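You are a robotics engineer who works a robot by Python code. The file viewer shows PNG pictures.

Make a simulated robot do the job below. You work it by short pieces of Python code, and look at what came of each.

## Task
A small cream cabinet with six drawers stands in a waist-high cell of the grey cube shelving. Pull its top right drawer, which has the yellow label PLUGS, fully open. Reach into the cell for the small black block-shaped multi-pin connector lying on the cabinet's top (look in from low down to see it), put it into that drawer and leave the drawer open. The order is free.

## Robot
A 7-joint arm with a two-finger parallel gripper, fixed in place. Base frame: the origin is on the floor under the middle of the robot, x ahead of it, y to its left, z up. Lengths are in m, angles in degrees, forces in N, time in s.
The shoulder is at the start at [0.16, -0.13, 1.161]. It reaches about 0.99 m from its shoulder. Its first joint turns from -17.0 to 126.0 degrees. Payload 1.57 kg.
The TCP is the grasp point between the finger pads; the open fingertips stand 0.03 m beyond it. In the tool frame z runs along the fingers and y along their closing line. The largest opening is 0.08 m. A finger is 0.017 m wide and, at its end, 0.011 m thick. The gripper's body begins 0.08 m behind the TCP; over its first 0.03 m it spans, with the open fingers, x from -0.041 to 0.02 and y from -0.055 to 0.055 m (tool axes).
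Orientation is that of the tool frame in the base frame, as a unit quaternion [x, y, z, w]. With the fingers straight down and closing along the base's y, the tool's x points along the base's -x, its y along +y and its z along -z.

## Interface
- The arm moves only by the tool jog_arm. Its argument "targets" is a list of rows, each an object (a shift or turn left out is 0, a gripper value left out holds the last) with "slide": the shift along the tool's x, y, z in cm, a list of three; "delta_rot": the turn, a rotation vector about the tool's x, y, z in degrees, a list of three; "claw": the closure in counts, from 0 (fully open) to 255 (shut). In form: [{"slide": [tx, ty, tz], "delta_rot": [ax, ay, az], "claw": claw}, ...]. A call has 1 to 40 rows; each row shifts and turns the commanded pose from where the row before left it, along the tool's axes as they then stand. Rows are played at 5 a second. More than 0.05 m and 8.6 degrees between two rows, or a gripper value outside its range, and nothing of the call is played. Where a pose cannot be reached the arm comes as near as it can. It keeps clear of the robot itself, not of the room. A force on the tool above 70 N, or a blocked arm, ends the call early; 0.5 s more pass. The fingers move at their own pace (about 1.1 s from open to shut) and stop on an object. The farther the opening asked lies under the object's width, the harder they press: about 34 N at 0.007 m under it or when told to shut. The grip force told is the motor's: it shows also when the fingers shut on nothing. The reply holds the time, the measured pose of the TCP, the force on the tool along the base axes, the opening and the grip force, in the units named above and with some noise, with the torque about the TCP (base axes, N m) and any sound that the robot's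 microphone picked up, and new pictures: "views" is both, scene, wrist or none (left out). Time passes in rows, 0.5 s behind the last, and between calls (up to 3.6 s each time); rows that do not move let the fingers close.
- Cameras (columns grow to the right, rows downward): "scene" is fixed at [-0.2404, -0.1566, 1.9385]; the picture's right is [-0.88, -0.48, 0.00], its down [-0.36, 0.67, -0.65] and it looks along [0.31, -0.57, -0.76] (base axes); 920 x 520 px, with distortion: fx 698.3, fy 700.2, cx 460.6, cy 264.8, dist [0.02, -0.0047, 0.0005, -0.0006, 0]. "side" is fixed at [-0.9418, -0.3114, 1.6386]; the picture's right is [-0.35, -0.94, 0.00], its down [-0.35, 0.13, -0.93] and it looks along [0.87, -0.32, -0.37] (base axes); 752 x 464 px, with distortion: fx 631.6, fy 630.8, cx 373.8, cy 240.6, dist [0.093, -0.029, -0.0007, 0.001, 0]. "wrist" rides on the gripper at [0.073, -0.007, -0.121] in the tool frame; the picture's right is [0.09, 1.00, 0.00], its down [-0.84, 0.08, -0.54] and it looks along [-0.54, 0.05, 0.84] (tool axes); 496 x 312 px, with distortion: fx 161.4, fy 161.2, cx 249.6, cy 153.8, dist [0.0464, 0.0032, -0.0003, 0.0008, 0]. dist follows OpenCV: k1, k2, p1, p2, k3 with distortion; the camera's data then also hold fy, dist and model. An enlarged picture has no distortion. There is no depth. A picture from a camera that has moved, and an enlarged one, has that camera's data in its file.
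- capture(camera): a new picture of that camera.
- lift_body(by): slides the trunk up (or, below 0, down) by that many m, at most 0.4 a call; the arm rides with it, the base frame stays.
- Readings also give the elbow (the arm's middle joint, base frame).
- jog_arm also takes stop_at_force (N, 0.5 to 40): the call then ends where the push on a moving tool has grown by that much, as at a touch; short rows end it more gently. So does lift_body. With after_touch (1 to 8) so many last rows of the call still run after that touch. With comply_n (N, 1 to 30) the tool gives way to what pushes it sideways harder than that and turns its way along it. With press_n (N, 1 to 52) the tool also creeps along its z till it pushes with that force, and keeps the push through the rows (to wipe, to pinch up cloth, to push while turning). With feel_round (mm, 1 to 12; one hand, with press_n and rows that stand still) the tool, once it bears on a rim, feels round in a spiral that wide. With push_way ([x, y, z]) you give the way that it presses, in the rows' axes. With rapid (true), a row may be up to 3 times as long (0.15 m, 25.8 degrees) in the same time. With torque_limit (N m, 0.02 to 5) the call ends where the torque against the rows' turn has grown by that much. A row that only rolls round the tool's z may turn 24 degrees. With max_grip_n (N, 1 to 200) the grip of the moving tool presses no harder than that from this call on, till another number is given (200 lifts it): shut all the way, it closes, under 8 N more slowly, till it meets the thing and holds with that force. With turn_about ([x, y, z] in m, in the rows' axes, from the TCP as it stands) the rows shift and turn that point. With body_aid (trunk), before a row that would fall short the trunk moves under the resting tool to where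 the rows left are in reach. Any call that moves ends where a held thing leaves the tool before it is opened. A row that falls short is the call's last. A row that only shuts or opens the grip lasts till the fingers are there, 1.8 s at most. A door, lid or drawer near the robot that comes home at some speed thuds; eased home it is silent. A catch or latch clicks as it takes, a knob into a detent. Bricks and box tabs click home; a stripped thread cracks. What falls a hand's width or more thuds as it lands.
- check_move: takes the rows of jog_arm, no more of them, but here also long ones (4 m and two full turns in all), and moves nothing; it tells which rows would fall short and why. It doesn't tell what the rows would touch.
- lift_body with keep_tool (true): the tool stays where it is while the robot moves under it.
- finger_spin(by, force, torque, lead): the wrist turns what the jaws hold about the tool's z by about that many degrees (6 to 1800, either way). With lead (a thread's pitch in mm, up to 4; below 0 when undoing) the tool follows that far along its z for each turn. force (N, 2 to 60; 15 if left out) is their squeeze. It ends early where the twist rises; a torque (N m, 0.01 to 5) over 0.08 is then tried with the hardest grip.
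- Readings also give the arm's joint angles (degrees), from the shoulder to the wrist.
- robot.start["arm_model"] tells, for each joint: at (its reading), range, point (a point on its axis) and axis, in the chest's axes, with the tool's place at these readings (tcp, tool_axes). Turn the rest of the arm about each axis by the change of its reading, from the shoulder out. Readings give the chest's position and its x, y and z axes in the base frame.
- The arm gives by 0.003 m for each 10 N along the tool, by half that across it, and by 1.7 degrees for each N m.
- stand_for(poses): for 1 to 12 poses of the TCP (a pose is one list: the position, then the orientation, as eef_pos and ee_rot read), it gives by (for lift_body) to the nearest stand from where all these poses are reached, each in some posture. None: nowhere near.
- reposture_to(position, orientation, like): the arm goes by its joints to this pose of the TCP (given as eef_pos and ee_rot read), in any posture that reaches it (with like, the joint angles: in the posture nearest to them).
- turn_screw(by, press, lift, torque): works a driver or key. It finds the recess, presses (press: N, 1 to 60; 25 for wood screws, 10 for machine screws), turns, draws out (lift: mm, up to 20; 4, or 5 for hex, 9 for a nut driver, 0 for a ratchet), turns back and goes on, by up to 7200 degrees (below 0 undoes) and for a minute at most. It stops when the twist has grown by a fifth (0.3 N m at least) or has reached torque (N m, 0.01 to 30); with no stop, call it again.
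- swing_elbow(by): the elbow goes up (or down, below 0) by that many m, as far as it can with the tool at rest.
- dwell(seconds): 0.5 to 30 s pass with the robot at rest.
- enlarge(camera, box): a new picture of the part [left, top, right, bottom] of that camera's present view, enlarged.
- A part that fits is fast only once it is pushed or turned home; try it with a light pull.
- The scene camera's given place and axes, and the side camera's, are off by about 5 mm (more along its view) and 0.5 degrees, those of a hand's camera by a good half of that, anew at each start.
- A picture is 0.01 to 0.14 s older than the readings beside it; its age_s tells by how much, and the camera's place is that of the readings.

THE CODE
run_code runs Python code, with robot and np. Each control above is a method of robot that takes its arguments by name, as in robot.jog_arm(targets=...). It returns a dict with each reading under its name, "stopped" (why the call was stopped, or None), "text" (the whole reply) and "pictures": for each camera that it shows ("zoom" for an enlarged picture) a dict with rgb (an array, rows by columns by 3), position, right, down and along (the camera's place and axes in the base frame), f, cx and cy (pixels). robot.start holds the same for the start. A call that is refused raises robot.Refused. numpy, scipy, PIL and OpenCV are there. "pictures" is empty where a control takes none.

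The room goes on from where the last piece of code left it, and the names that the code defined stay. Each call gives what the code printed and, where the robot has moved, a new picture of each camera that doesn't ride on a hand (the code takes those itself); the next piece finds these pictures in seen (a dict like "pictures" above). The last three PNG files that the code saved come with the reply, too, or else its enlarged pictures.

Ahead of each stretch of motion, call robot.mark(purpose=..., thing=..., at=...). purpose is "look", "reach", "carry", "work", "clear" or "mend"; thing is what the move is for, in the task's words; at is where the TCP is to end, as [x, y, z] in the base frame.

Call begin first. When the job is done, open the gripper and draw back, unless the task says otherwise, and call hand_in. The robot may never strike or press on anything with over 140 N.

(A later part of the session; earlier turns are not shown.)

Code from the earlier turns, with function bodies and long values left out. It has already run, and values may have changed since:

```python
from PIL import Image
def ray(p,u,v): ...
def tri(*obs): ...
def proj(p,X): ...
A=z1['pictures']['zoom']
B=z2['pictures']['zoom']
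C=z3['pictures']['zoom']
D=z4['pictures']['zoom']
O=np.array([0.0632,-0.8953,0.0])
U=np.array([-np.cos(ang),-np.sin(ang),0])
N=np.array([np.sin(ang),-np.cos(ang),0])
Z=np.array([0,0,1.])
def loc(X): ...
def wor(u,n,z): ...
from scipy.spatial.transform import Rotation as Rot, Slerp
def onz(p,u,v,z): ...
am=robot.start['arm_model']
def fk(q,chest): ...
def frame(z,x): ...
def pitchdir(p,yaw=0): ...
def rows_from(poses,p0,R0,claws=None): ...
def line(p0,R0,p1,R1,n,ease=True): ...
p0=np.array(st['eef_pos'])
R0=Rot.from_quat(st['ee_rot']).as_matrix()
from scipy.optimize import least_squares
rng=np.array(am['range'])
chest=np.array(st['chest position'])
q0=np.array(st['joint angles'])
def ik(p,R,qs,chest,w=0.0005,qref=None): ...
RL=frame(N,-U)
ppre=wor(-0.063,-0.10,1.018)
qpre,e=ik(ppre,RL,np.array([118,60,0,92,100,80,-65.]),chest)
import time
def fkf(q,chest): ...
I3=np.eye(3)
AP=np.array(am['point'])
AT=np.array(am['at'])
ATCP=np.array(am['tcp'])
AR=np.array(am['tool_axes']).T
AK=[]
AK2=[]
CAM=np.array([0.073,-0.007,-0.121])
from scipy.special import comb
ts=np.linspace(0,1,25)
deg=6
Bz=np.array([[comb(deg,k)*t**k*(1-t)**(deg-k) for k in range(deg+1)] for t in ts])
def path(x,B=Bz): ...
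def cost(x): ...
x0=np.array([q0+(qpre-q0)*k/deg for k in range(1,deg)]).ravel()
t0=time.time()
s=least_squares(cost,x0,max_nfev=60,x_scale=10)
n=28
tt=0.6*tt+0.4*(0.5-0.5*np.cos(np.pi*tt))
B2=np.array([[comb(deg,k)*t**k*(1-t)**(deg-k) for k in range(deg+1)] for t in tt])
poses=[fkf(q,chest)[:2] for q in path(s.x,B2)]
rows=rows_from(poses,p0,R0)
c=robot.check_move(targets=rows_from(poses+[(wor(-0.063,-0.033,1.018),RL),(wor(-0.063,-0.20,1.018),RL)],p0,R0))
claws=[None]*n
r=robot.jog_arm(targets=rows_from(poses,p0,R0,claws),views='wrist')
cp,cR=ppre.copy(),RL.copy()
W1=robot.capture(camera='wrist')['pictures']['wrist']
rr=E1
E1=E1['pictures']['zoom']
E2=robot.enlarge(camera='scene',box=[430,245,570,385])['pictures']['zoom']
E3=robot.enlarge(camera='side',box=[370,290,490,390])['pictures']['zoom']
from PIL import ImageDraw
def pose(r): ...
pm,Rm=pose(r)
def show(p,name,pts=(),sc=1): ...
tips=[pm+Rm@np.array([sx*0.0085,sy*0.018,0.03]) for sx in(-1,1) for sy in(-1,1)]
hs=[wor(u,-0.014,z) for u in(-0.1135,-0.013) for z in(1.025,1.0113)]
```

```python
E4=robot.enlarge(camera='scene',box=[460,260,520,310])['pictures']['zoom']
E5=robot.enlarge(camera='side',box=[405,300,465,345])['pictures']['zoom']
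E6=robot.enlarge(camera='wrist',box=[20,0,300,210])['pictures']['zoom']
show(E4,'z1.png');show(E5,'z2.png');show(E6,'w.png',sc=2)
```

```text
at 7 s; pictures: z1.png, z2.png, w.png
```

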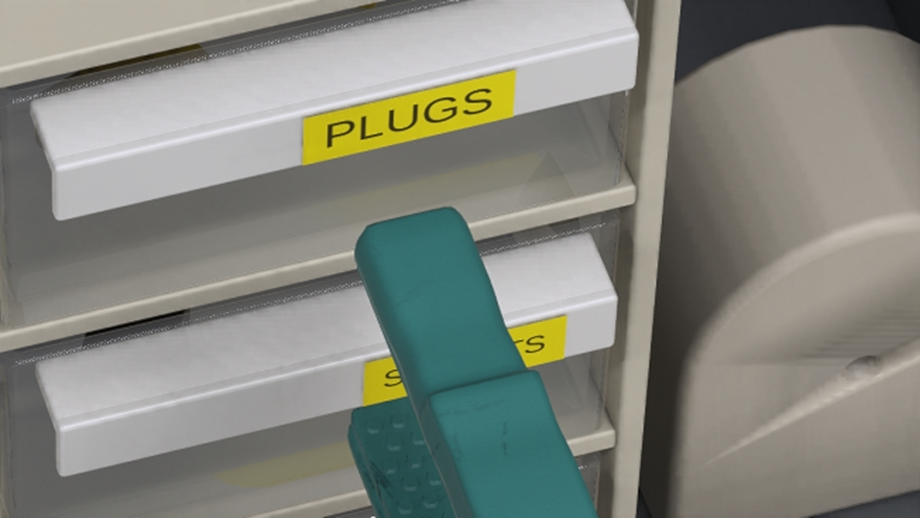

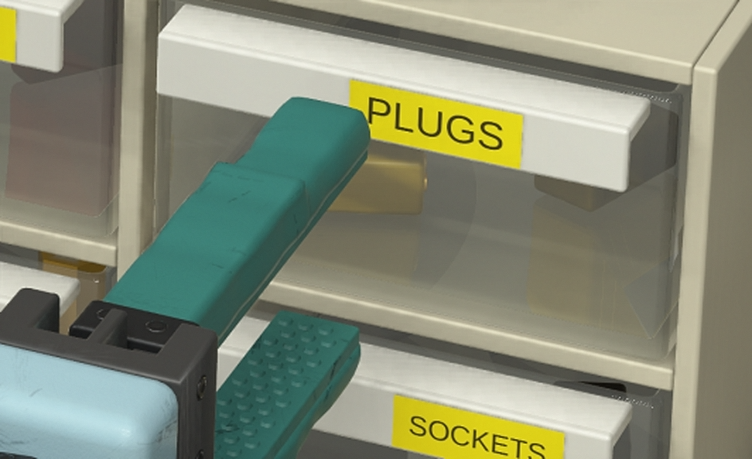

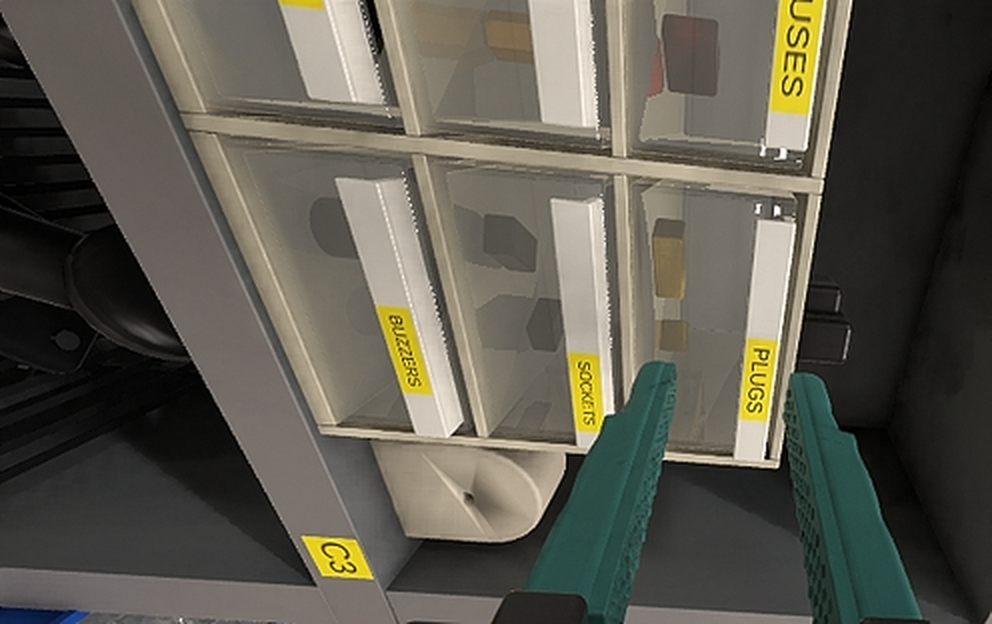

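```python
def h2(u,v): return ((u+0.5)/2-0.5,(v+0.5)/2-0.5)
obs={
'hTL':[('s',C,334,392),('d',D,154,265),('w',E1,*h2(584,143)),('s',E4,54,167),('d',E5,158,37)],
'hBL':[('s',C,336,421),('d',D,154,301),('w',E1,*h2(517,138)),('s',E4,57,221),('d',E5,158,93)],
'hTR':[('s',C,627,326),('d',D,436,324),('w',E1,*h2(531,553)),('s',E4,638,33),('d',E5,629,135)],
'hBR':[('s',C,626,353),('d',D,435,360),('w',E1,*h2(478,549)),('s',E4,636,87),('d',E5,626,192)],
'lTL':[('s',E4,302,118),('d',E5,351,80),('w',E1,*h2(555,346))],
'lTR':[('s',E4,516,69),('d',E5,523,115),('w',E1,*h2(536,485))],
'lBR':[('s',E4,514,117),('d',E5,521,168),('w',E1,*h2(489,481))],
'TFR':[('s',C,651,268),('d',D,489,287),('w',E1,*h2(556,565))],
'TFM':[('s',C,291,349),('d',D,142,217),('w',E1,*h2(632,82))],
'TFL':[('s',A,227,281),('d',B,180,122)],
'BFR':[('s',A,560,385),('d',B,432,392),('w',E6,*h2(320,434))],
'BFM':[('s',A,410,422),('d',B,303,360),('w',E6,*h2(184,121))],
'C3':[('s',A,654,376),('d',B,516,433),('w',E6,*h2(338,557))],
'sTL':[('s',E4,363,363),('d',E5,394,396),('w',E1,*h2(247,368))],
'cellTR':[('s',A,745,28),('d',B,586,43)],
'cFTR':[('s',C,495,172),('d',D,391,148),('w',E1,*h2(676,386))],
'cFTL':[('s',C,430,180),('d',D,335,139),('w',E1,*h2(684,314))],
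'cFBR':[('s',C,493,232),('d',D,386,222)],'cFBL':[('s',C,433,240),('d',D,332,209)],
'cBTR':[('s',C,460,58),('d',D,448,90)],'cBTL':[('s',C,402,66),('d',D,397,78)],
'smFTL':[('s',C,386,180),('d',D,306,133),('w',E1,*h2(666,255))],'smBTL':[('s',C,365,103),('d',D,350,95)],
}
keys=list(obs)
def adj(p,c,kind):
    q=dict(p)
    if kind=='w':
        M=np.column_stack([p['right'],p['down'],p['along']]);dR=Rot.from_rotvec(M@c[3:]).as_matrix();q['position']=p['position']+M@c[:3]
    else:
        dR=Rot.from_rotvec(c[3:]).as_matrix();q['position']=p['position']+c[:3]
    for k in('right','down','along'): q[k]=dR@p[k]
    return q
ci={'s':0,'d':6,'w':12}
def res(x):
    out=[x[0:3]/0.005,x[3:6]/np.radians(0.5),x[6:9]/0.005,x[9:12]/np.radians(0.5),x[12:15]/0.003,x[15:18]/np.radians(0.35)]
    def ob(X,o,sig=0.0004):
        k,p,u,v=o;q=adj(p,x[ci[k]:ci[k]+6],k);dist=(X-q['position'])@q['along']
        out.append((proj(q,X)-[u,v])/q['f']*dist/sig)
    for i,k in enumerate(keys):
        for o in obs[k]: ob(x[22+3*i:25+3*i],o,0.0004 if k[0]!='c' and k[:2]!='sm' else 0.001)
    yt,ys,zs,zt=x[18:22];T=lambda *v:pm+Rm@np.array(v)
    ob(T(0,-0.018,zt),('d',E5,319,318),0.0008);ob(T(0.0075,-0.018,zt),('s',E4,350,408),0.0008);ob(T(0.0075,-0.018,zt),('w',E1,*h2(378,384)),0.0008)
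    ob(T(0.0075,0.018,zt),('w',E1,*h2(574,402)),0.0008)
    ob(T(0,yt,zt),('s',E4,410,214),0.0008);ob(T(0,yt,zt),('d',E5,326,103),0.0008)
    ob(T(0.0085,ys,zs),('s',E4,430,394),0.0008);ob(T(-0.0085,ys,zs),('s',E4,538,370),0.0008);ob(T(0.0085,ys,zs),('d',E5,218,163),0.0008);ob(T(-0.0085,ys,zs),('d',E5,303,180),0.0008);ob(T(0.0085,ys,zs),('w',E1,*h2(686,506)),0.0008)
    out.append([(zt-0.03)/0.001])
    return np.concatenate(out)
x0=np.r_[np.zeros(18),0.027,0.031,0.0,0.03,np.concatenate([tri(*[o[1:] for o in obs[k]])[0] for k in keys])]
sol=least_squares(res,x0,x_scale=0.001);X=sol.x
np.set_printoptions(precision=4,suppress=True,linewidth=160)
print(sol.cost,len(sol.fun)-len(X));print(X[:18].reshape(3,6),X[18:22])
cov=np.linalg.inv(sol.jac.T@sol.jac)
PT={k:X[22+3*i:25+3*i] for i,k in enumerate(keys)}
for i,k in enumerate(keys): print(k,loc(PT[k]),np.sqrt(np.diag(cov))[22+3*i:25+3*i])
def cal(p,k): return adj(p,X[ci[k]:ci[k]+6],k)
print(loc(pm),loc(cp))
```

```text
18.970226988222443 90
[[-0.0039  0.0005 -0.0054  0.0041  0.0047 -0.005 ]
 [ 0.0008  0.001   0.0035  0.0015  0.0007 -0.0009]
 [ 0.0034  0.0012  0.0012 -0.0005  0.0013 -0.0004]] [ 0.0294  0.033  -0.0074  0.0301]
hTL [-0.1089 -0.036   1.0357] [0.0009 0.0009 0.0006]
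hBL [-0.1086 -0.0366  1.0225] [0.0009 0.0009 0.0006]
hTR [-0.0103 -0.0365  1.036 ] [0.0009 0.001  0.0006]
hBR [-0.0101 -0.0365  1.0226] [0.0009 0.001  0.0006]
lTL [-0.0674 -0.0375  1.0352] [0.0009 0.0009 0.0006]
lTR [-0.0315 -0.0375  1.0353] [0.0009 0.001  0.0006]
lBR [-0.0314 -0.0378  1.0236] [0.0009 0.001  0.0006]
TFR [ 0.0025 -0.0222  1.0455] [0.0009 0.001  0.0007]
TFM [-0.1192 -0.022   1.0453] [0.001  0.001  0.0006]
TFL [-0.2403 -0.0226  1.0449] [0.0014 0.0011 0.0011]
BFR [ 0.0025 -0.0238  0.831 ] [0.0012 0.0014 0.0011]
BFM [-0.1187 -0.0232  0.8299] [0.0014 0.0013 0.0013]
C3 [ 0.0802 -0.0271  0.8149] [0.0012 0.0015 0.0013]
sTL [-0.0555 -0.0375  0.9662] [0.0009 0.001  0.0007]
cellTR [ 0.1064 -0.0254  1.1825] [0.0018 0.0019 0.0017]
cFTR [-0.0422  0.0066  1.0751] [0.0012 0.0013 0.0009]
cFTL [-0.0626  0.0097  1.0735] [0.0013 0.0013 0.0009]
cFBR [-0.0422  0.0068  1.0462] [0.0017 0.0017 0.0017]
cFBL [-0.0621  0.0091  1.046 ] [0.0017 0.0017 0.0017]
cBTR [-0.0378  0.0593  1.0742] [0.0018 0.0018 0.0017]
cBTL [-0.0571  0.0616  1.074 ] [0.0019 0.0018 0.0017]
smFTL [-0.0754  0.019   1.0681] [0.0013 0.0013 0.0009]
smBTL [-0.0718  0.0549  1.0674] [0.0019 0.0018 0.0017]
[-0.061  -0.1007  1.0184] [-0.063 -0.1    1.018]
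at 7 s; pictures: none, as the robot has not moved
```

```python
def go(poses,claws=None,**kw):
    global cp,cR
    r=robot.jog_arm(targets=rows_from(poses,cp,cR,claws),**kw)
    if r['stopped']: cp,cR=pose(r)
    else: cp,cR=poses[-1][0].copy(),poses[-1][1].copy()
    print(r['text']);print('loc',loc(r['eef_pos']),'cmd',loc(cp));return r
pg=wor(-0.061,-0.0548,1.029)
robot.mark(purpose='reach',thing='top right drawer (PLUGS) handle',at=[float(v) for v in pg])
r=go([(wor(-0.062,-0.088,1.025),RL),(wor(-0.061,-0.075,1.029),RL),(wor(-0.061,-0.063,1.029),RL),(pg,RL)],stop_at_force=5)
F1=robot.enlarge(camera='wrist',box=[190,70,310,170])['pictures']['zoom']
F2=robot.enlarge(camera='scene',box=[440,240,520,300])['pictures']['zoom']
F3=robot.enlarge(camera='side',box=[405,290,475,340])['pictures']['zoom']
hs=[PT[k] for k in('hTL','hBL','hTR','hBR','lTL','lTR')]
show(cal(F1,'w'),'w.png',hs,2);show(cal(F2,'s'),'z1.png',hs);show(cal(F3,'d'),'z2.png',hs)
```

```text
time: 9.1
eef_pos: [0.0677, -0.8145, 1.0301]
ee_rot: [0.655, 0.27, 0.27, 0.652]
wrist_force: [-0.1, 0.2, -0.2]
moment: [0.0, -0.03, -0.01]
grip_width: 0.0361
grip_force: 0.1
joint angles: [110.2, 61.2, -7.9, 89.5, 111.6, 85.2, -59.9]
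elbow: [0.026, -0.4782, 1.3196]
joints allow a turn about the tool's z of: [230.0, -140.0]
trunk travel left (down, up): [-0.736, 0.054]
chest position: [0.1599, 0.0001, 1.1611]
chest axes: [[1.0, 0.0, 0.0], [0.0, 1.0, 0.0006], [0.0, -0.0006, 1.0]]
loc [-0.0602 -0.0541  1.0301] cmd [-0.061  -0.0548  1.029 ]
at 9 s; pictures: scene, side, w.png, z1.png, z2.png
```

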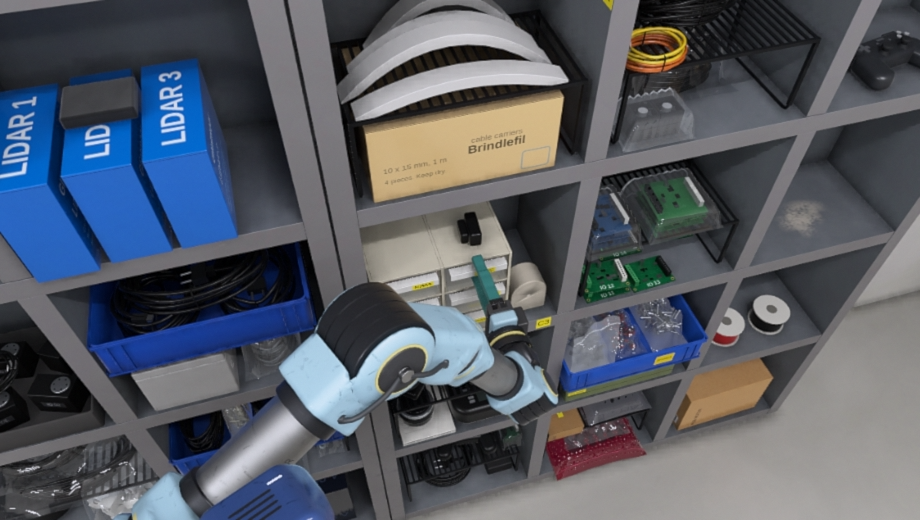

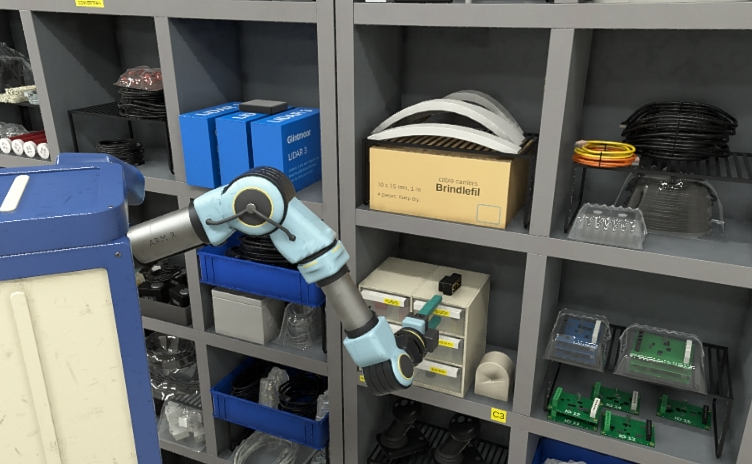

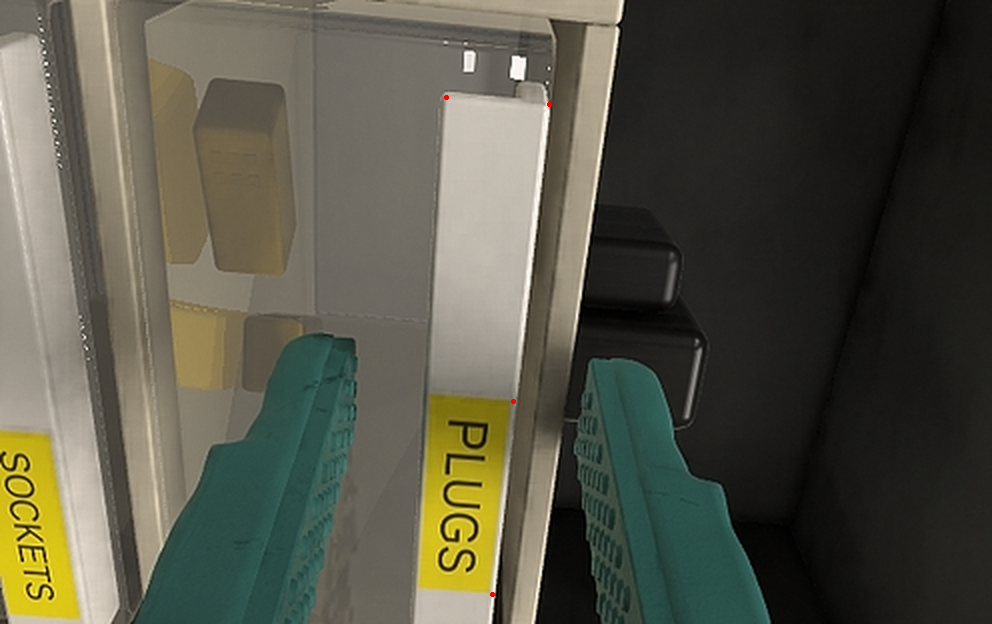

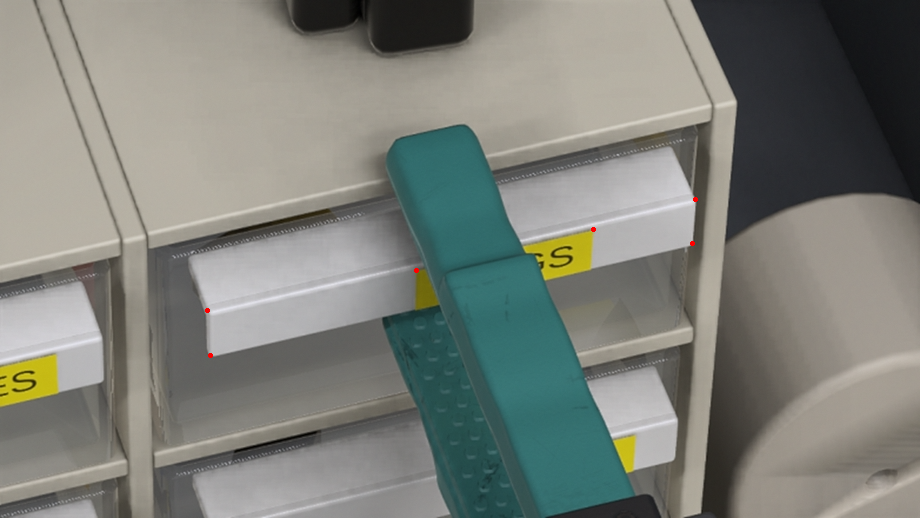

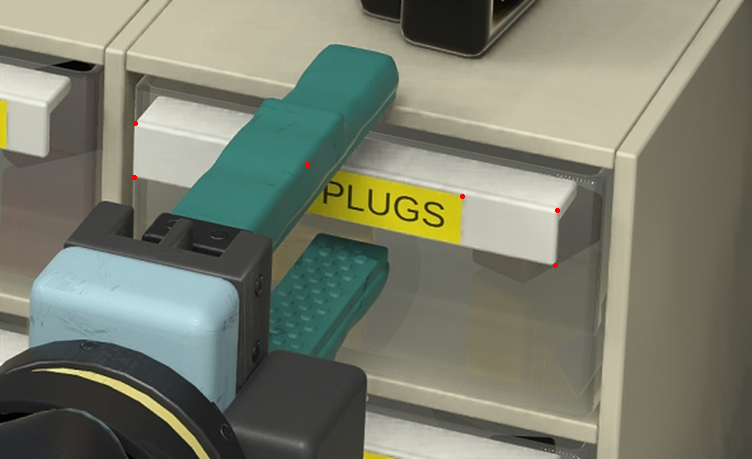

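```python
r=go([(pg,RL)],[255],max_grip_n=25)
if 0.008<r['grip_width']<0.017:
    pe=wor(-0.061,-0.0548-0.135,1.029)
    robot.mark(purpose='work',thing='top right drawer (PLUGS)',at=[float(v) for v in pe])
    r=go(line(pg,RL,pe,RL,27,False),stop_at_force=6)
```

```text
time: 10.5
eef_pos: [0.0678, -0.8149, 1.0299]
ee_rot: [0.653, 0.271, 0.271, 0.653]
wrist_force: [-0.3, 1.9, 0.5]
mean force: [0.07, 0.93, -0.01]
moment: [-0.01, 0.0, 0.0]
grip_width: 0.0136
grip_force: 21.2
joint angles: [110.3, 61.4, -7.7, 89.2, 111.6, 85.4, -60.0]
elbow: [0.0265, -0.4778, 1.3184]
joints allow a turn about the tool's z of: [230.0, -140.0]
trunk travel left (down, up): [-0.736, 0.054]
chest position: [0.1599, 0.0002, 1.1611]
chest axes: [[1.0, 0.0, 0.0], [0.0, 1.0, 0.0005], [0.0, -0.0005, 1.0]]
loc [-0.06   -0.0537  1.0299] cmd [-0.061  -0.0548  1.029 ]
time: 16.3
eef_pos: [-0.0282, -0.7182, 1.029]
ee_rot: [0.653, 0.271, 0.27, 0.654]
wrist_force: [1.6, -1.4, 0.3]
moment: [-0.11, 0.05, 0.0]
grip_width: 0.0136
grip_force: 21.0
joint angles: [116.4, 60.4, -17.6, 96.3, 105.5, 99.5, -62.9]
elbow: [-0.0136, -0.4574, 1.3249]
joints allow a turn about the tool's z of: [230.0, -110.0]
trunk travel left (down, up): [-0.736, 0.054]
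chest position: [0.1604, 0.0, 1.1618]
chest axes: [[1.0, 0.0, 0.0], [0.0, 1.0, 0.0006], [0.0, -0.0006, 1.0]]
loc [-0.0603 -0.19    1.029 ] cmd [-0.061  -0.1898  1.029 ]
at 16 s; pictures: scene, side
```

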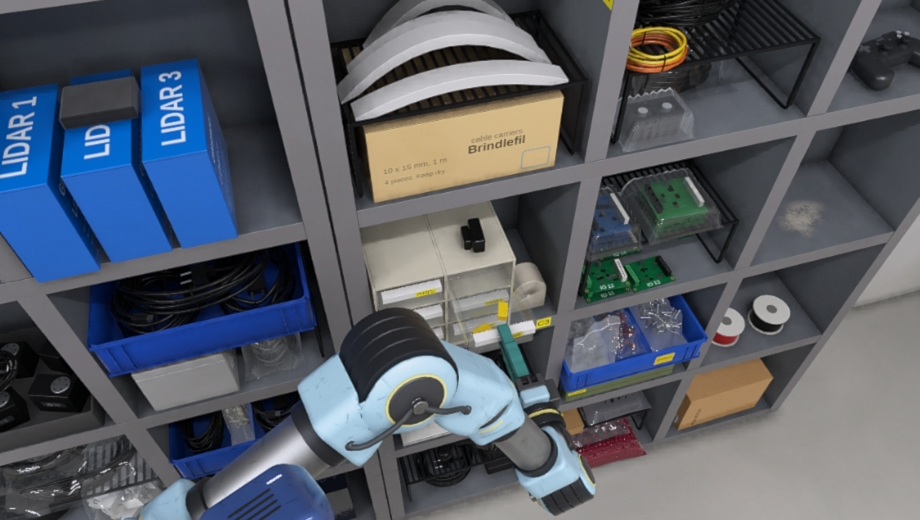

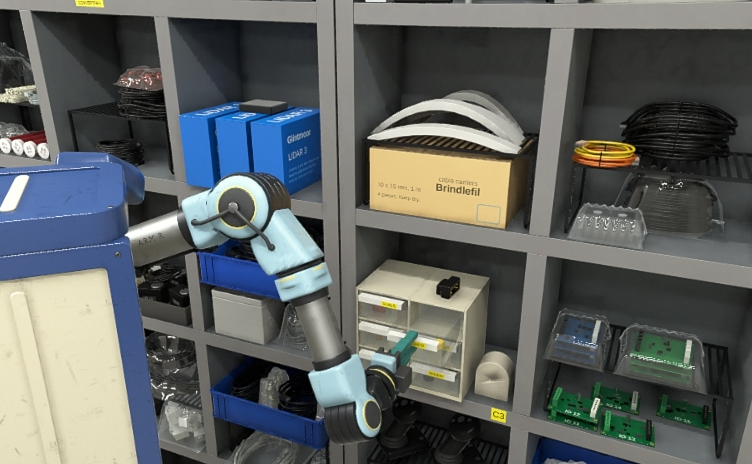

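```python
G1=cal(robot.enlarge(camera='scene',box=[350,170,580,380])['pictures']['zoom'],'s')
G2=cal(robot.enlarge(camera='side',box=[345,235,535,425])['pictures']['zoom'],'d')
G3=cal(robot.enlarge(camera='wrist',box=[100,0,340,170])['pictures']['zoom'],'w')
hs=[PT[k] for k in('TFR','TFM','TFL','BFR','BFM','C3','cFTR')]
show(G1,'z1.png',hs);show(G2,'z2.png',hs,2);show(G3,'w.png',hs,2)
```

```text
at 16 s; pictures: z1.png, z2.png, w.png
```

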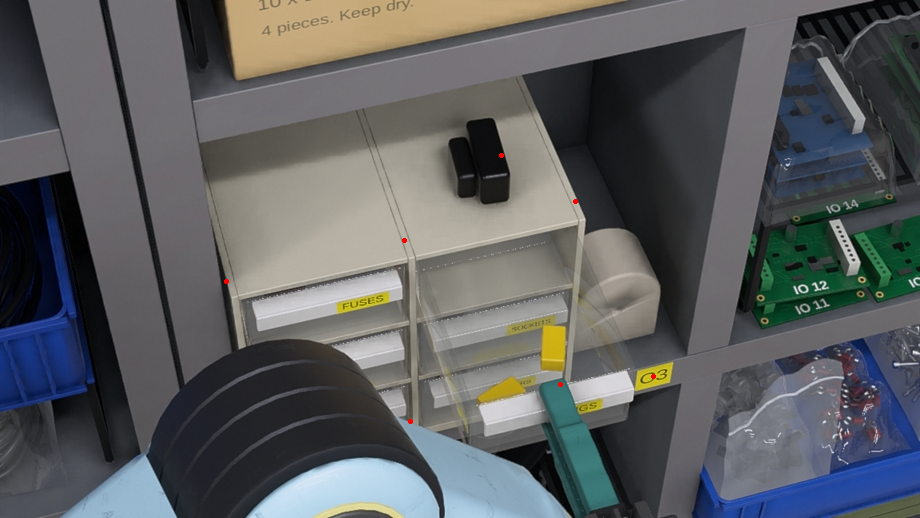

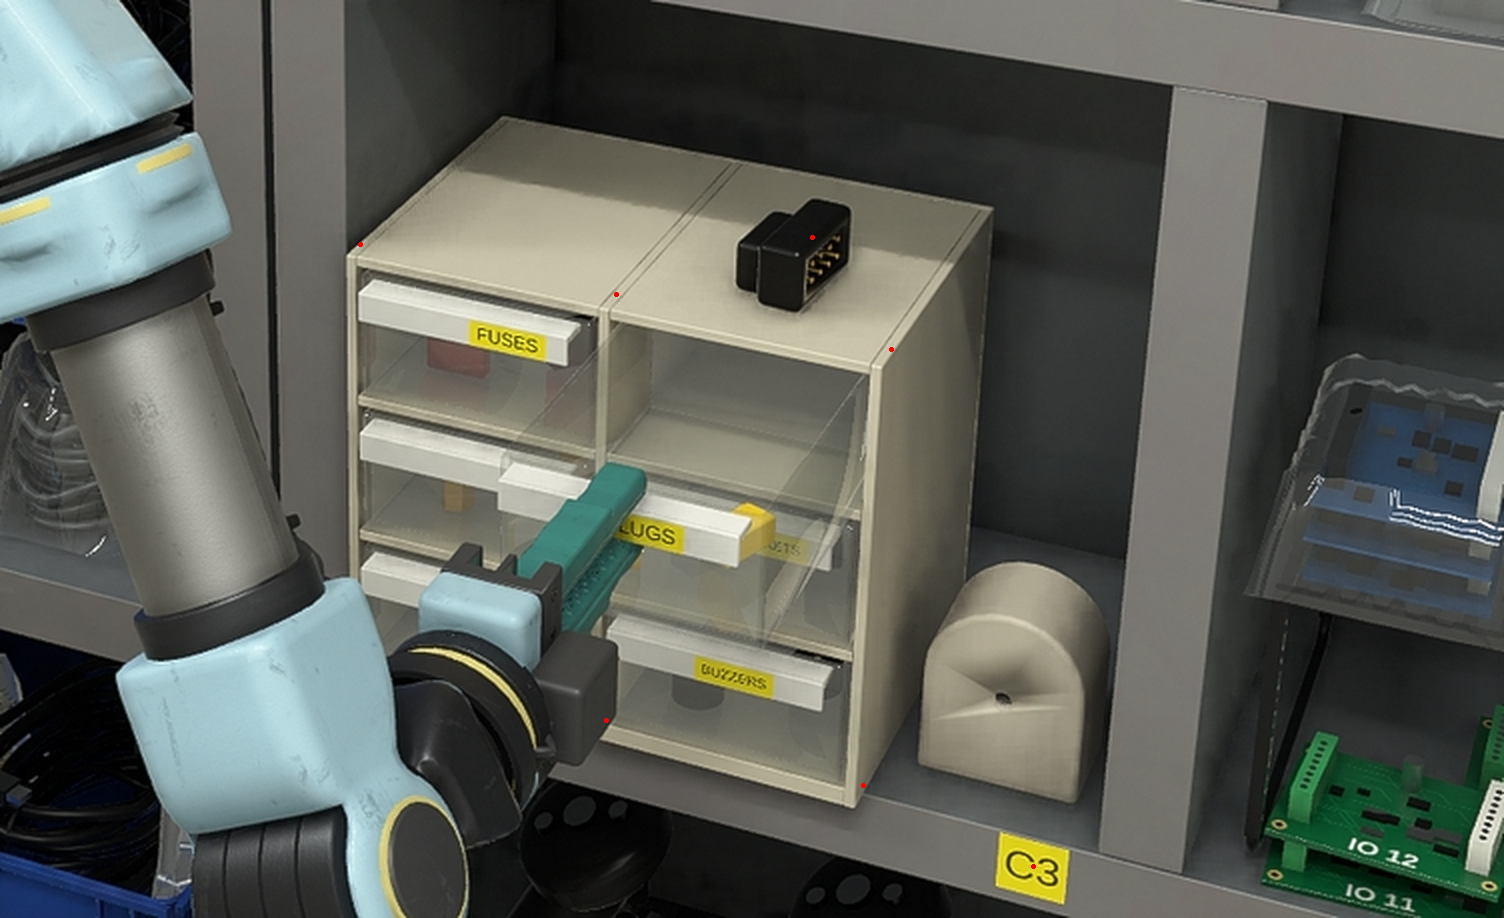

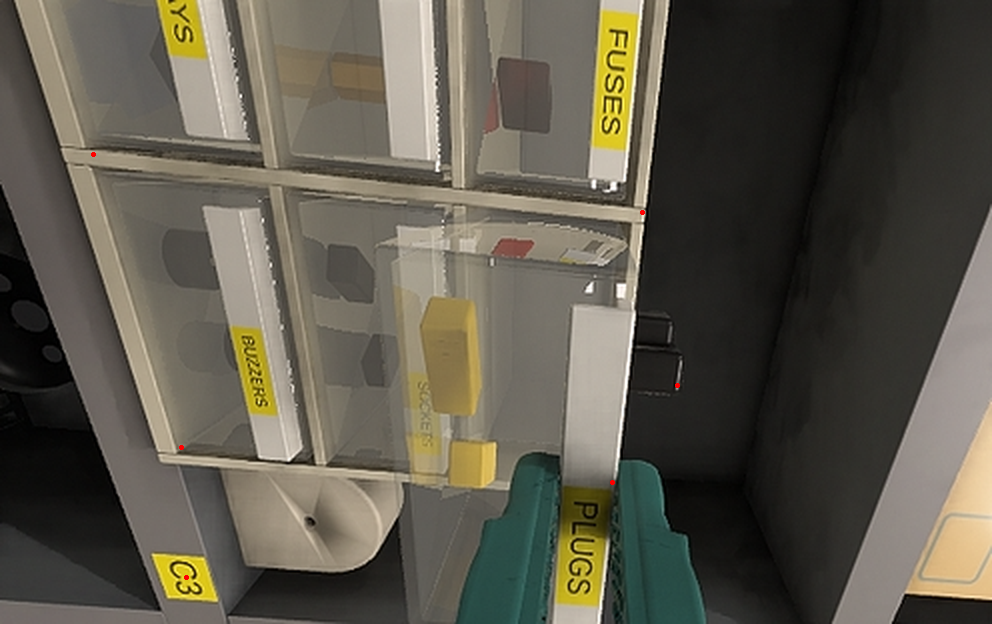

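```python
for k,o in {'TFR':((G1,585,219),(G2,*h2(880,367))),'TFM':((G1,412,258),(G2,*h2(604,309))),'TFL':((G1,231,298),(G2,*h2(347,256))),'BFR':((G2,*h2(853,807)),(G3,*h2(160,461)))}.items():
    Xp,e=tri(*o);print(k,loc(Xp),loc(Xp)-loc(PT[k]),e)
print('TBR',loc(onz(G2,*h2(993,208),1.0455)))
H1=cal(robot.enlarge(camera='scene',box=[440,255,550,365])['pictures']['zoom'],'s')
H2=cal(robot.enlarge(camera='scene',box=[440,210,510,265])['pictures']['zoom'],'s')
H3=cal(robot.enlarge(camera='side',box=[420,268,480,308])['pictures']['zoom'],'d')
show(H1,'z1.png');show(H2,'z2.png');show(H3,'w.png')
```

```text
TFR [ 0.0029 -0.0394  1.0459] [ 0.0004 -0.0172  0.0004] [0.1, 0.1]
TFM [-0.1184 -0.0388  1.0461] [ 0.0008 -0.0169  0.0008] [0.2, 0.2]
TFL [-0.2404 -0.037   1.0453] [-0.0002 -0.0144  0.0004] [0.3, 0.3]
BFR [ 0.0027 -0.04    0.8303] [ 0.0002 -0.0162 -0.0007] [0.2, 0.2]
TBR [0.005  0.1284 1.0455]
at 16 s; pictures: z1.png, z2.png, w.png
```

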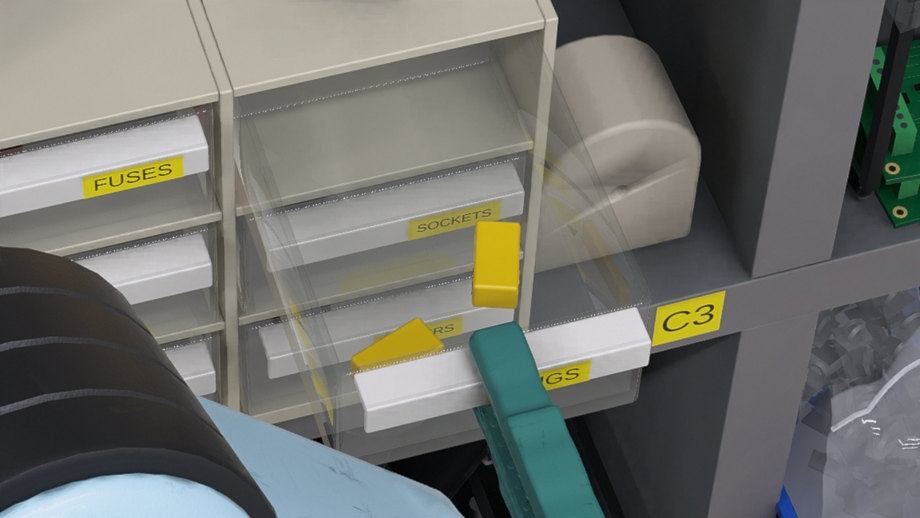

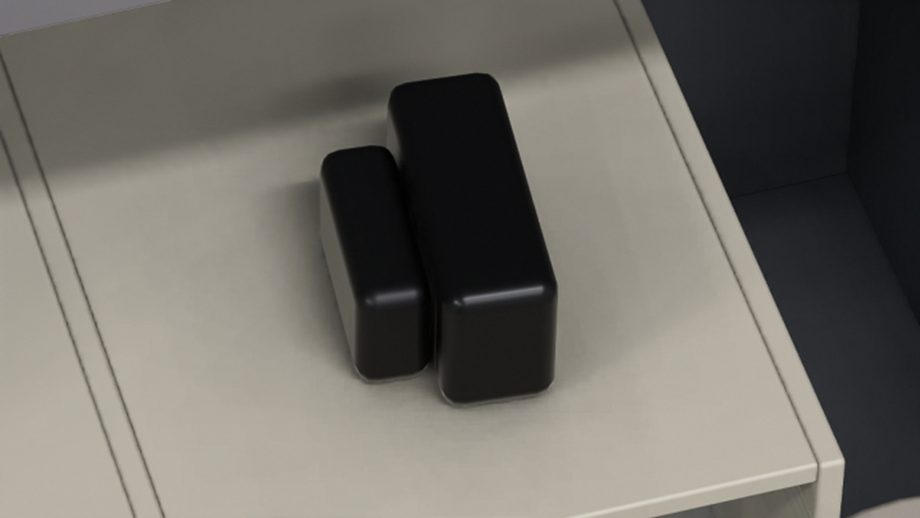

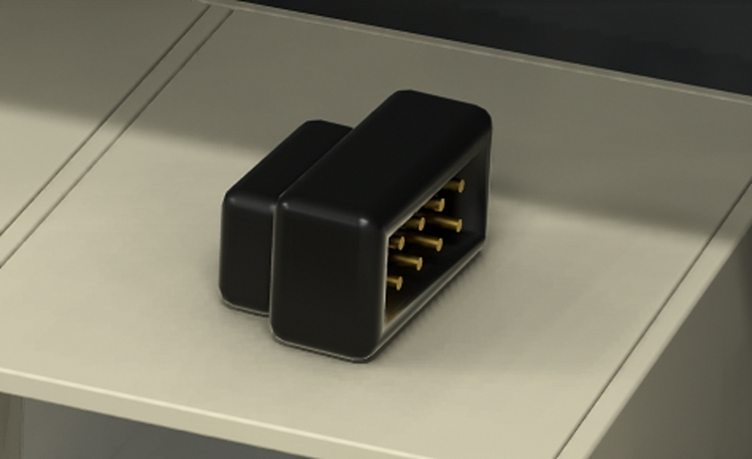

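```python
def onn(p,u,v,n):
    o,d=ray(p,u,v); return o+d*(n-loc(o)[1])/(d@N)
print('divider top',loc(onn(H1,533,142,-0.0393)),loc(onn(H1,238,208,-0.0388)))
print('drawer front top',loc(onn(H1,652,302,-0.158)),loc(onn(H1,336,375,-0.158)),'bottom',loc(onn(H1,638,402,-0.158)))
print('back floor',loc(onz(H1,490,62,0.975)))
for uv in ((477,222),(520,222),(519,286),(474,286),(418,318),(443,343),(352,357)): print('yellow',loc(onz(H1,*uv,0.989)))
for uv in ((473,306),(517,308)): print('yellow bottom',loc(onz(H1,*uv,0.975)))
print(loc(tri((H1,474,286),(G3,*h2(494,444)))[0]),loc(tri((H1,473,306),(G3,*h2(451,441)))[0]))
cc={}
for k,(a,b) in {'FTR':((557,285),(384,228)),'FTL':((443,299),(274,205)),'FBR':((554,396),(375,365)),'FBL':((442,408),(269,340)),'BTR':((494,70),(493,108)),'BTL':((388,84),(398,88)),'sFTL':((356,298),(223,195)),'sFBL':((357,384),(220,303)),'sBTL':((320,150),(307,119))}.items():
    Xp,e=tri((H2,*a),(H3,*b));cc[k]=loc(Xp);print(k,cc[k],e)
for a,b in(('FTR','BTR'),('FTL','BTL'),('sFTL','sBTL')):
    d=cc[b]-cc[a];print(np.degrees(np.arctan2(d[0],d[1])))
K1=cal(robot.enlarge(camera='scene',box=[440,300,640,520])['pictures']['zoom'],'s')
K2=cal(robot.enlarge(camera='side',box=[290,320,450,450])['pictures']['zoom'],'d')
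pm2,Rm2=pose(r)
hs=[pm2+Rm2@np.array(v) for v in (CAM,(0,0,0),(-0.041,0.02,-0.08),(0.02,0.055,-0.08),(0,0.045,-0.155),(0,0.045,-0.225))]
show(K1,'z1.png',hs);show(K2,'z2.png',hs)
```

```text
divider top [-0.0019 -0.0393  0.977 ] [-0.1152 -0.0388  0.9784]
drawer front top [-0.0047 -0.158   1.0355] [-0.1152 -0.158   1.0384] bottom [-0.0045 -0.158   0.9759]
back floor [-0.0041  0.0033  0.975 ]
yellow [-0.037 -0.077  0.989]
yellow [-0.0222 -0.0813  0.989 ]
yellow [-0.0318 -0.108   0.989 ]
yellow [-0.047  -0.1034  0.989 ]
yellow [-0.0702 -0.111   0.989 ]
yellow [-0.0651 -0.1236  0.989 ]
yellow [-0.0972 -0.1202  0.989 ]
yellow bottom [-0.0463 -0.1022  0.975 ]
yellow bottom [-0.0316 -0.1075  0.975 ]
[-0.0493 -0.1091  0.9974] [-0.0482 -0.107   0.9821]
FTR [-0.0406 -0.0073  1.0721] [0.1, 0.1]
FTL [-0.0613 -0.0054  1.072 ] [0.5, 0.5]
FBR [-0.0408 -0.0094  1.0454] [0.7, 0.7]
FBL [-0.0612 -0.0068  1.0453] [0.1, 0.1]
BTR [-0.0364  0.0433  1.0747] [0.0, 0.0]
BTL [-0.0555  0.0462  1.0738] [0.0, 0.0]
sFTL [-0.0743  0.0039  1.067 ] [0.1, 0.1]
sFBL [-0.0741  0.003   1.0454] [0.3, 0.3]
sBTL [-0.0704  0.0394  1.0676] [0.1, 0.1]
4.8057614081891
6.47523467022556
6.297132228044445
at 16 s; pictures: z1.png, z2.png
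```

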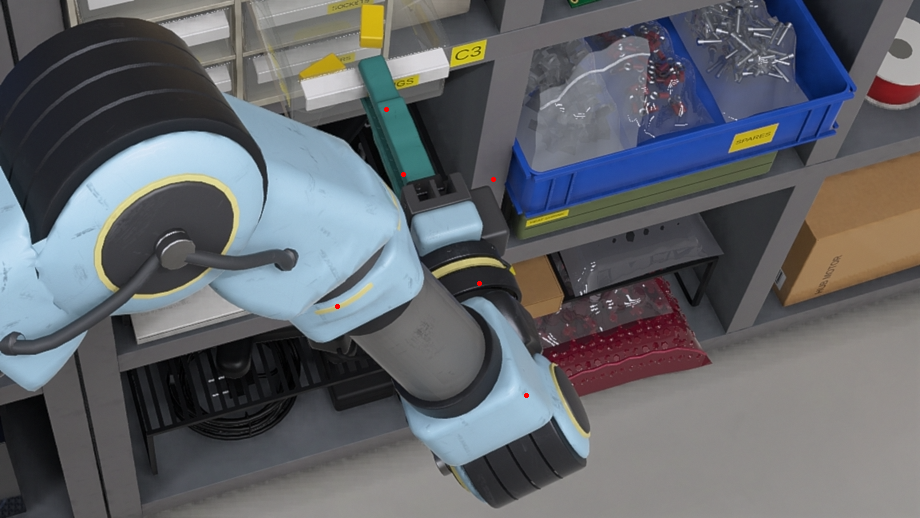

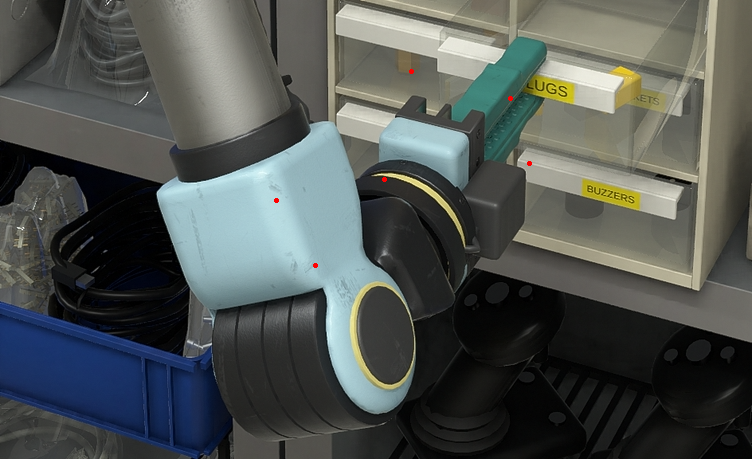

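```python
from scipy.interpolate import PchipInterpolator, CubicSpline
def boxpts(x,y,z,k=5):
    g=np.array(np.meshgrid(np.linspace(*x,k),np.linspace(*y,k),np.linspace(*z,k*2))).reshape(3,-1).T;return g
def hand(w):
    h=w/2;th=np.linspace(0,2*np.pi,24)
    return {'fing':np.vstack([boxpts((-.0085,.0085),(s*h,s*(h+.011)),(-.007,.03),3) for s in(-1,1)]+[boxpts((-.0085,.0085),(s*h,s*(h+.015)),(-.08,-.007),4) for s in(-1,1)]),
     'body':np.vstack([boxpts((-.02,.02),(-.055,.055),(-.13,-.08),7),boxpts((-.041,-.02),(-.025,.025),(-.13,-.08))]),
     'ring':np.vstack([np.c_[rr*np.cos(th),rr*np.sin(th),th*0+z] for rr,z in((.048,-.13),(.048,-.155),(.065,-.19),(.07,-.225))]),
     'cam':boxpts((.05,.097),(-.03,.03),(-.15,-.108))}
OB={'drawer':((-.116,-.003),(-.173,-.039),(.976,1.038)),'cab':((-.241,.004),(-.039,.13),(.83,1.0455)),'shelf':((-.5,.4),(-.027,.3),(1.1825,1.6)),'post':((.106,.15),(-.027,.3),(.5,1.6))}
def locs(P): d=P-O;return np.c_[d@U,d@N,d[:,2]]
def clear(p,R,w,OB,extra=None):
    out={};H=hand(w)
    if extra is not None: H['obj']=extra
    for k,pts in H.items():
        L=locs(p+pts@R.T);best=(9,'')
        for name,b in OB.items():
            b=np.array(b);d=np.linalg.norm(np.maximum(0,np.maximum(b[:,0]-L,L-b[:,1])),axis=1).min()
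            best=min(best,(d,name))
        out[k]='%d %s'%(best[0]*1000,best[1])
    return out
PIT=43;YAW=6
RP=frame(pitchdir(PIT,YAW),-Z);hd=pitchdir(0,YAW)
cen=wor(-0.0553,0.020,0)
ppick=cen-hd*0.019+Z*1.0755
ppre2=ppick-hd*0.045+Z*0.016
tk=[0,3,7,12,17,21]
way=np.array([cp,wor(-.061,-.213,1.031),wor(-.061,-.212,1.075),wor(-.062,-.160,1.112),wor(-.063,-.085,1.108),ppre2])
sp=PchipInterpolator(tk,way);sl=Slerp([0,1],Rot.from_matrix([RL,RP]))
poses2=[(cp.copy(),RL)];claws2=[160]
for i in range(1,22):
    t=np.clip((i-3)/16.5,0,1);t=0.55*t+0.45*(0.5-0.5*np.cos(np.pi*t))
    poses2.append((sp(i),sl(min(t,1)).as_matrix()));claws2.append(160 if i<7 else int(160-(160-70)*min(1,(i-6)/8)))
for (p,R),c in zip(poses2+[(ppick,RP)],claws2+[70]): print(loc(p),clear(p,R,0.08*(1-c/255),OB))
rows=rows_from(poses2,cp,cR,claws2)
print(max(np.linalg.norm(r_['slide']) for r_ in rows),max(np.linalg.norm(r_['delta_rot']) for r_ in rows))
RQ=frame(pitchdir(PIT,0),-Z)
print(robot.check_move(targets=rows_from(poses2+[(ppick,RP),(wor(-.064,-.10,1.09),RQ),(wor(-.066,-.074,1.01),RQ),(wor(-.066,-.2,1.15),RQ)],cp,cR))['text'])
```

```text
[-0.061  -0.1898  1.029 ] {'fing': '0 drawer', 'body': '96 drawer', 'ring': '146 drawer', 'cam': '124 drawer'}
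[-0.061  -0.2008  1.0293] {'fing': '0 drawer', 'body': '107 drawer', 'ring': '157 drawer', 'cam': '135 drawer'}
[-0.061  -0.2095  1.0299] {'fing': '6 drawer', 'body': '116 drawer', 'ring': '166 drawer', 'cam': '144 drawer'}
[-0.061 -0.213  1.031] {'fing': '10 drawer', 'body': '120 drawer', 'ring': '170 drawer', 'cam': '148 drawer'}
[-0.061  -0.2129  1.0369] {'fing': '10 drawer', 'body': '119 drawer', 'ring': '169 drawer', 'cam': '148 drawer'}
[-0.061  -0.2127  1.0491] {'fing': '10 drawer', 'body': '118 drawer', 'ring': '168 drawer', 'cam': '150 drawer'}
[-0.061  -0.2124  1.0633] {'fing': '11 drawer', 'body': '118 drawer', 'ring': '168 drawer', 'cam': '152 drawer'}
[-0.061 -0.212  1.075] {'fing': '14 drawer', 'body': '121 drawer', 'ring': '170 drawer', 'cam': '154 drawer'}
[-0.0611 -0.2083  1.0846] {'fing': '15 drawer', 'body': '119 drawer', 'ring': '169 drawer', 'cam': '154 drawer'}
[-0.0613 -0.1993  1.0944] {'fing': '18 drawer', 'body': '114 drawer', 'ring': '165 drawer', 'cam': '150 drawer'}
[-0.0615 -0.1869  1.1033] {'fing': '25 drawer', 'body': '109 drawer', 'ring': '160 drawer', 'cam': '143 drawer'}
[-0.0618 -0.1732  1.1096] {'fing': '30 drawer', 'body': '104 drawer', 'ring': '154 drawer', 'cam': '136 drawer'}
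[-0.062 -0.16   1.112] {'fing': '32 drawer', 'body': '98 drawer', 'ring': '149 drawer', 'cam': '129 drawer'}
[-0.0623 -0.1463  1.1118] {'fing': '32 drawer', 'body': '93 drawer', 'ring': '143 drawer', 'cam': '120 drawer'}
[-0.0626 -0.1306  1.1113] {'fing': '33 drawer', 'body': '89 drawer', 'ring': '137 drawer', 'cam': '111 drawer'}
[-0.0628 -0.1143  1.1104] {'fing': '35 drawer', 'body': '88 drawer', 'ring': '130 drawer', 'cam': '101 drawer'}
[-0.063  -0.0986  1.1093] {'fing': '36 drawer', 'body': '91 drawer', 'ring': '126 drawer', 'cam': '92 drawer'}
[-0.063 -0.085  1.108] {'fing': '37 drawer', 'body': '90 shelf', 'ring': '123 drawer', 'cam': '85 drawer'}
[-0.0629 -0.0733  1.1057] {'fing': '37 cab', 'body': '76 shelf', 'ring': '112 shelf', 'cam': '79 drawer'}
[-0.0627 -0.0624  1.1019] {'fing': '30 cab', 'body': '63 shelf', 'ring': '98 shelf', 'cam': '72 drawer'}
[-0.0624 -0.0525  1.097 ] {'fing': '24 cab', 'body': '53 shelf', 'ring': '87 shelf', 'cam': '65 drawer'}
[-0.062  -0.0436  1.0915] {'fing': '19 cab', 'body': '44 shelf', 'ring': '78 shelf', 'cam': '57 drawer'}
[-0.0573  0.0011  1.0755] {'fing': '3 cab', 'body': '16 shelf', 'ring': '33 shelf', 'cam': '40 drawer'}
1.6359920847656124 7.28491942061963
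every row is in reach
at 16 s; pictures: scene, side
```

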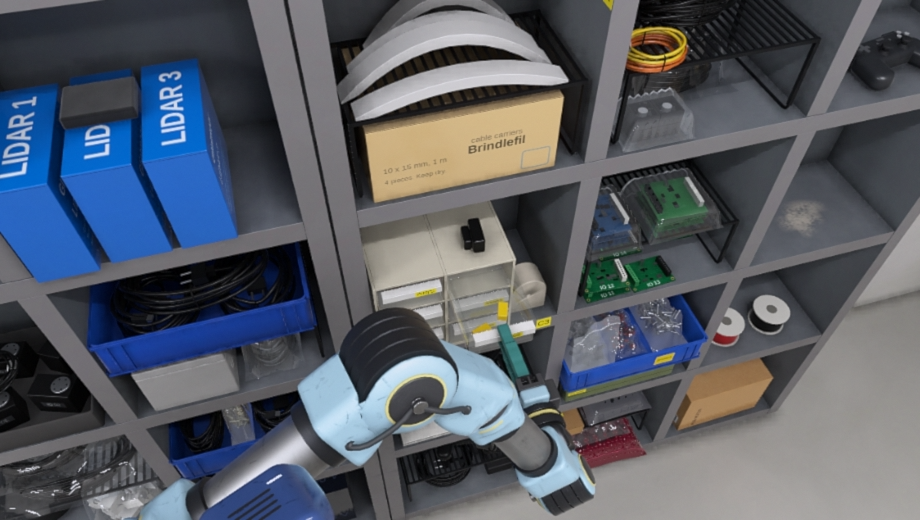

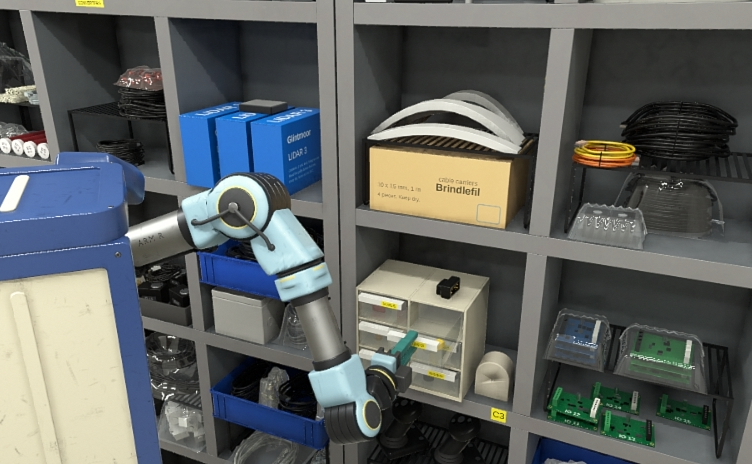

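```python
way=np.array([cp,wor(-.061,-.220,1.031),wor(-.061,-.218,1.077),wor(-.062,-.163,1.114),wor(-.063,-.085,1.109),ppre2])
sp=PchipInterpolator(tk,way)
poses2=[poses2[0]]+[(sp(i),poses2[i][1]) for i in range(1,22)]
robot.mark(purpose='clear',thing='top right drawer (PLUGS) handle',at=[float(v) for v in way[1]])
r=go(poses2[:4],claws2[:4])
if not r['stopped']:
    robot.mark(purpose='reach',thing='black multi-pin connector',at=[float(v) for v in ppick])
    r=go(poses2[4:],claws2[4:])
L1=cal(robot.enlarge(camera='wrist',box=[150,60,350,190])['pictures']['zoom'],'w')
L2=cal(robot.enlarge(camera='side',box=[330,200,530,380])['pictures']['zoom'],'d')
hs=[wor(*v) for v in cc.values()]
show(L1,'w.png',hs,2);show(L2,'z1.png',hs,2)
```

```text
time: 17.7
eef_pos: [-0.0495, -0.697, 1.0322]
ee_rot: [0.654, 0.271, 0.27, 0.653]
wrist_force: [-0.4, 0.1, 0.0]
moment: [-0.02, 0.02, 0.02]
grip_width: 0.0293
grip_force: 0.1
joint angles: [118.7, 60.3, -18.6, 96.7, 103.2, 101.6, -63.3]
elbow: [-0.0249, -0.4476, 1.3273]
joints allow a turn about the tool's z of: [230.0, -110.0]
trunk travel left (down, up): [-0.736, 0.054]
chest position: [0.1603, 0.0002, 1.1619]
chest axes: [[1.0, 0.0001, 0.0001], [-0.0001, 1.0, 0.0005], [-0.0001, -0.0005, 1.0]]
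loc [-0.0601 -0.22    1.0322] cmd [-0.061 -0.22   1.031]
time: 21.8
eef_pos: [0.0751, -0.8209, 1.0927]
ee_rot: [0.397, 0.827, -0.172, 0.359]
wrist_force: [0.0, 0.4, -0.5]
moment: [-0.01, 0.02, -0.03]
grip_width: 0.0582
grip_force: 0.1
joint angles: [85.7, 45.5, -35.5, 88.7, 86.0, 60.2, -110.7]
elbow: [0.1618, -0.4435, 1.4198]
joints allow a turn about the tool's z of: [280.0, -60.0]
trunk travel left (down, up): [-0.736, 0.054]
chest position: [0.1605, 0.0, 1.1617]
chest axes: [[1.0, 0.0, -0.0001], [0.0, 1.0, 0.0006], [0.0001, -0.0006, 1.0]]
loc [-0.0609 -0.0443  1.0927] cmd [-0.062  -0.0436  1.0915]
at 22 s; pictures: scene, side, w.png, z1.png
```

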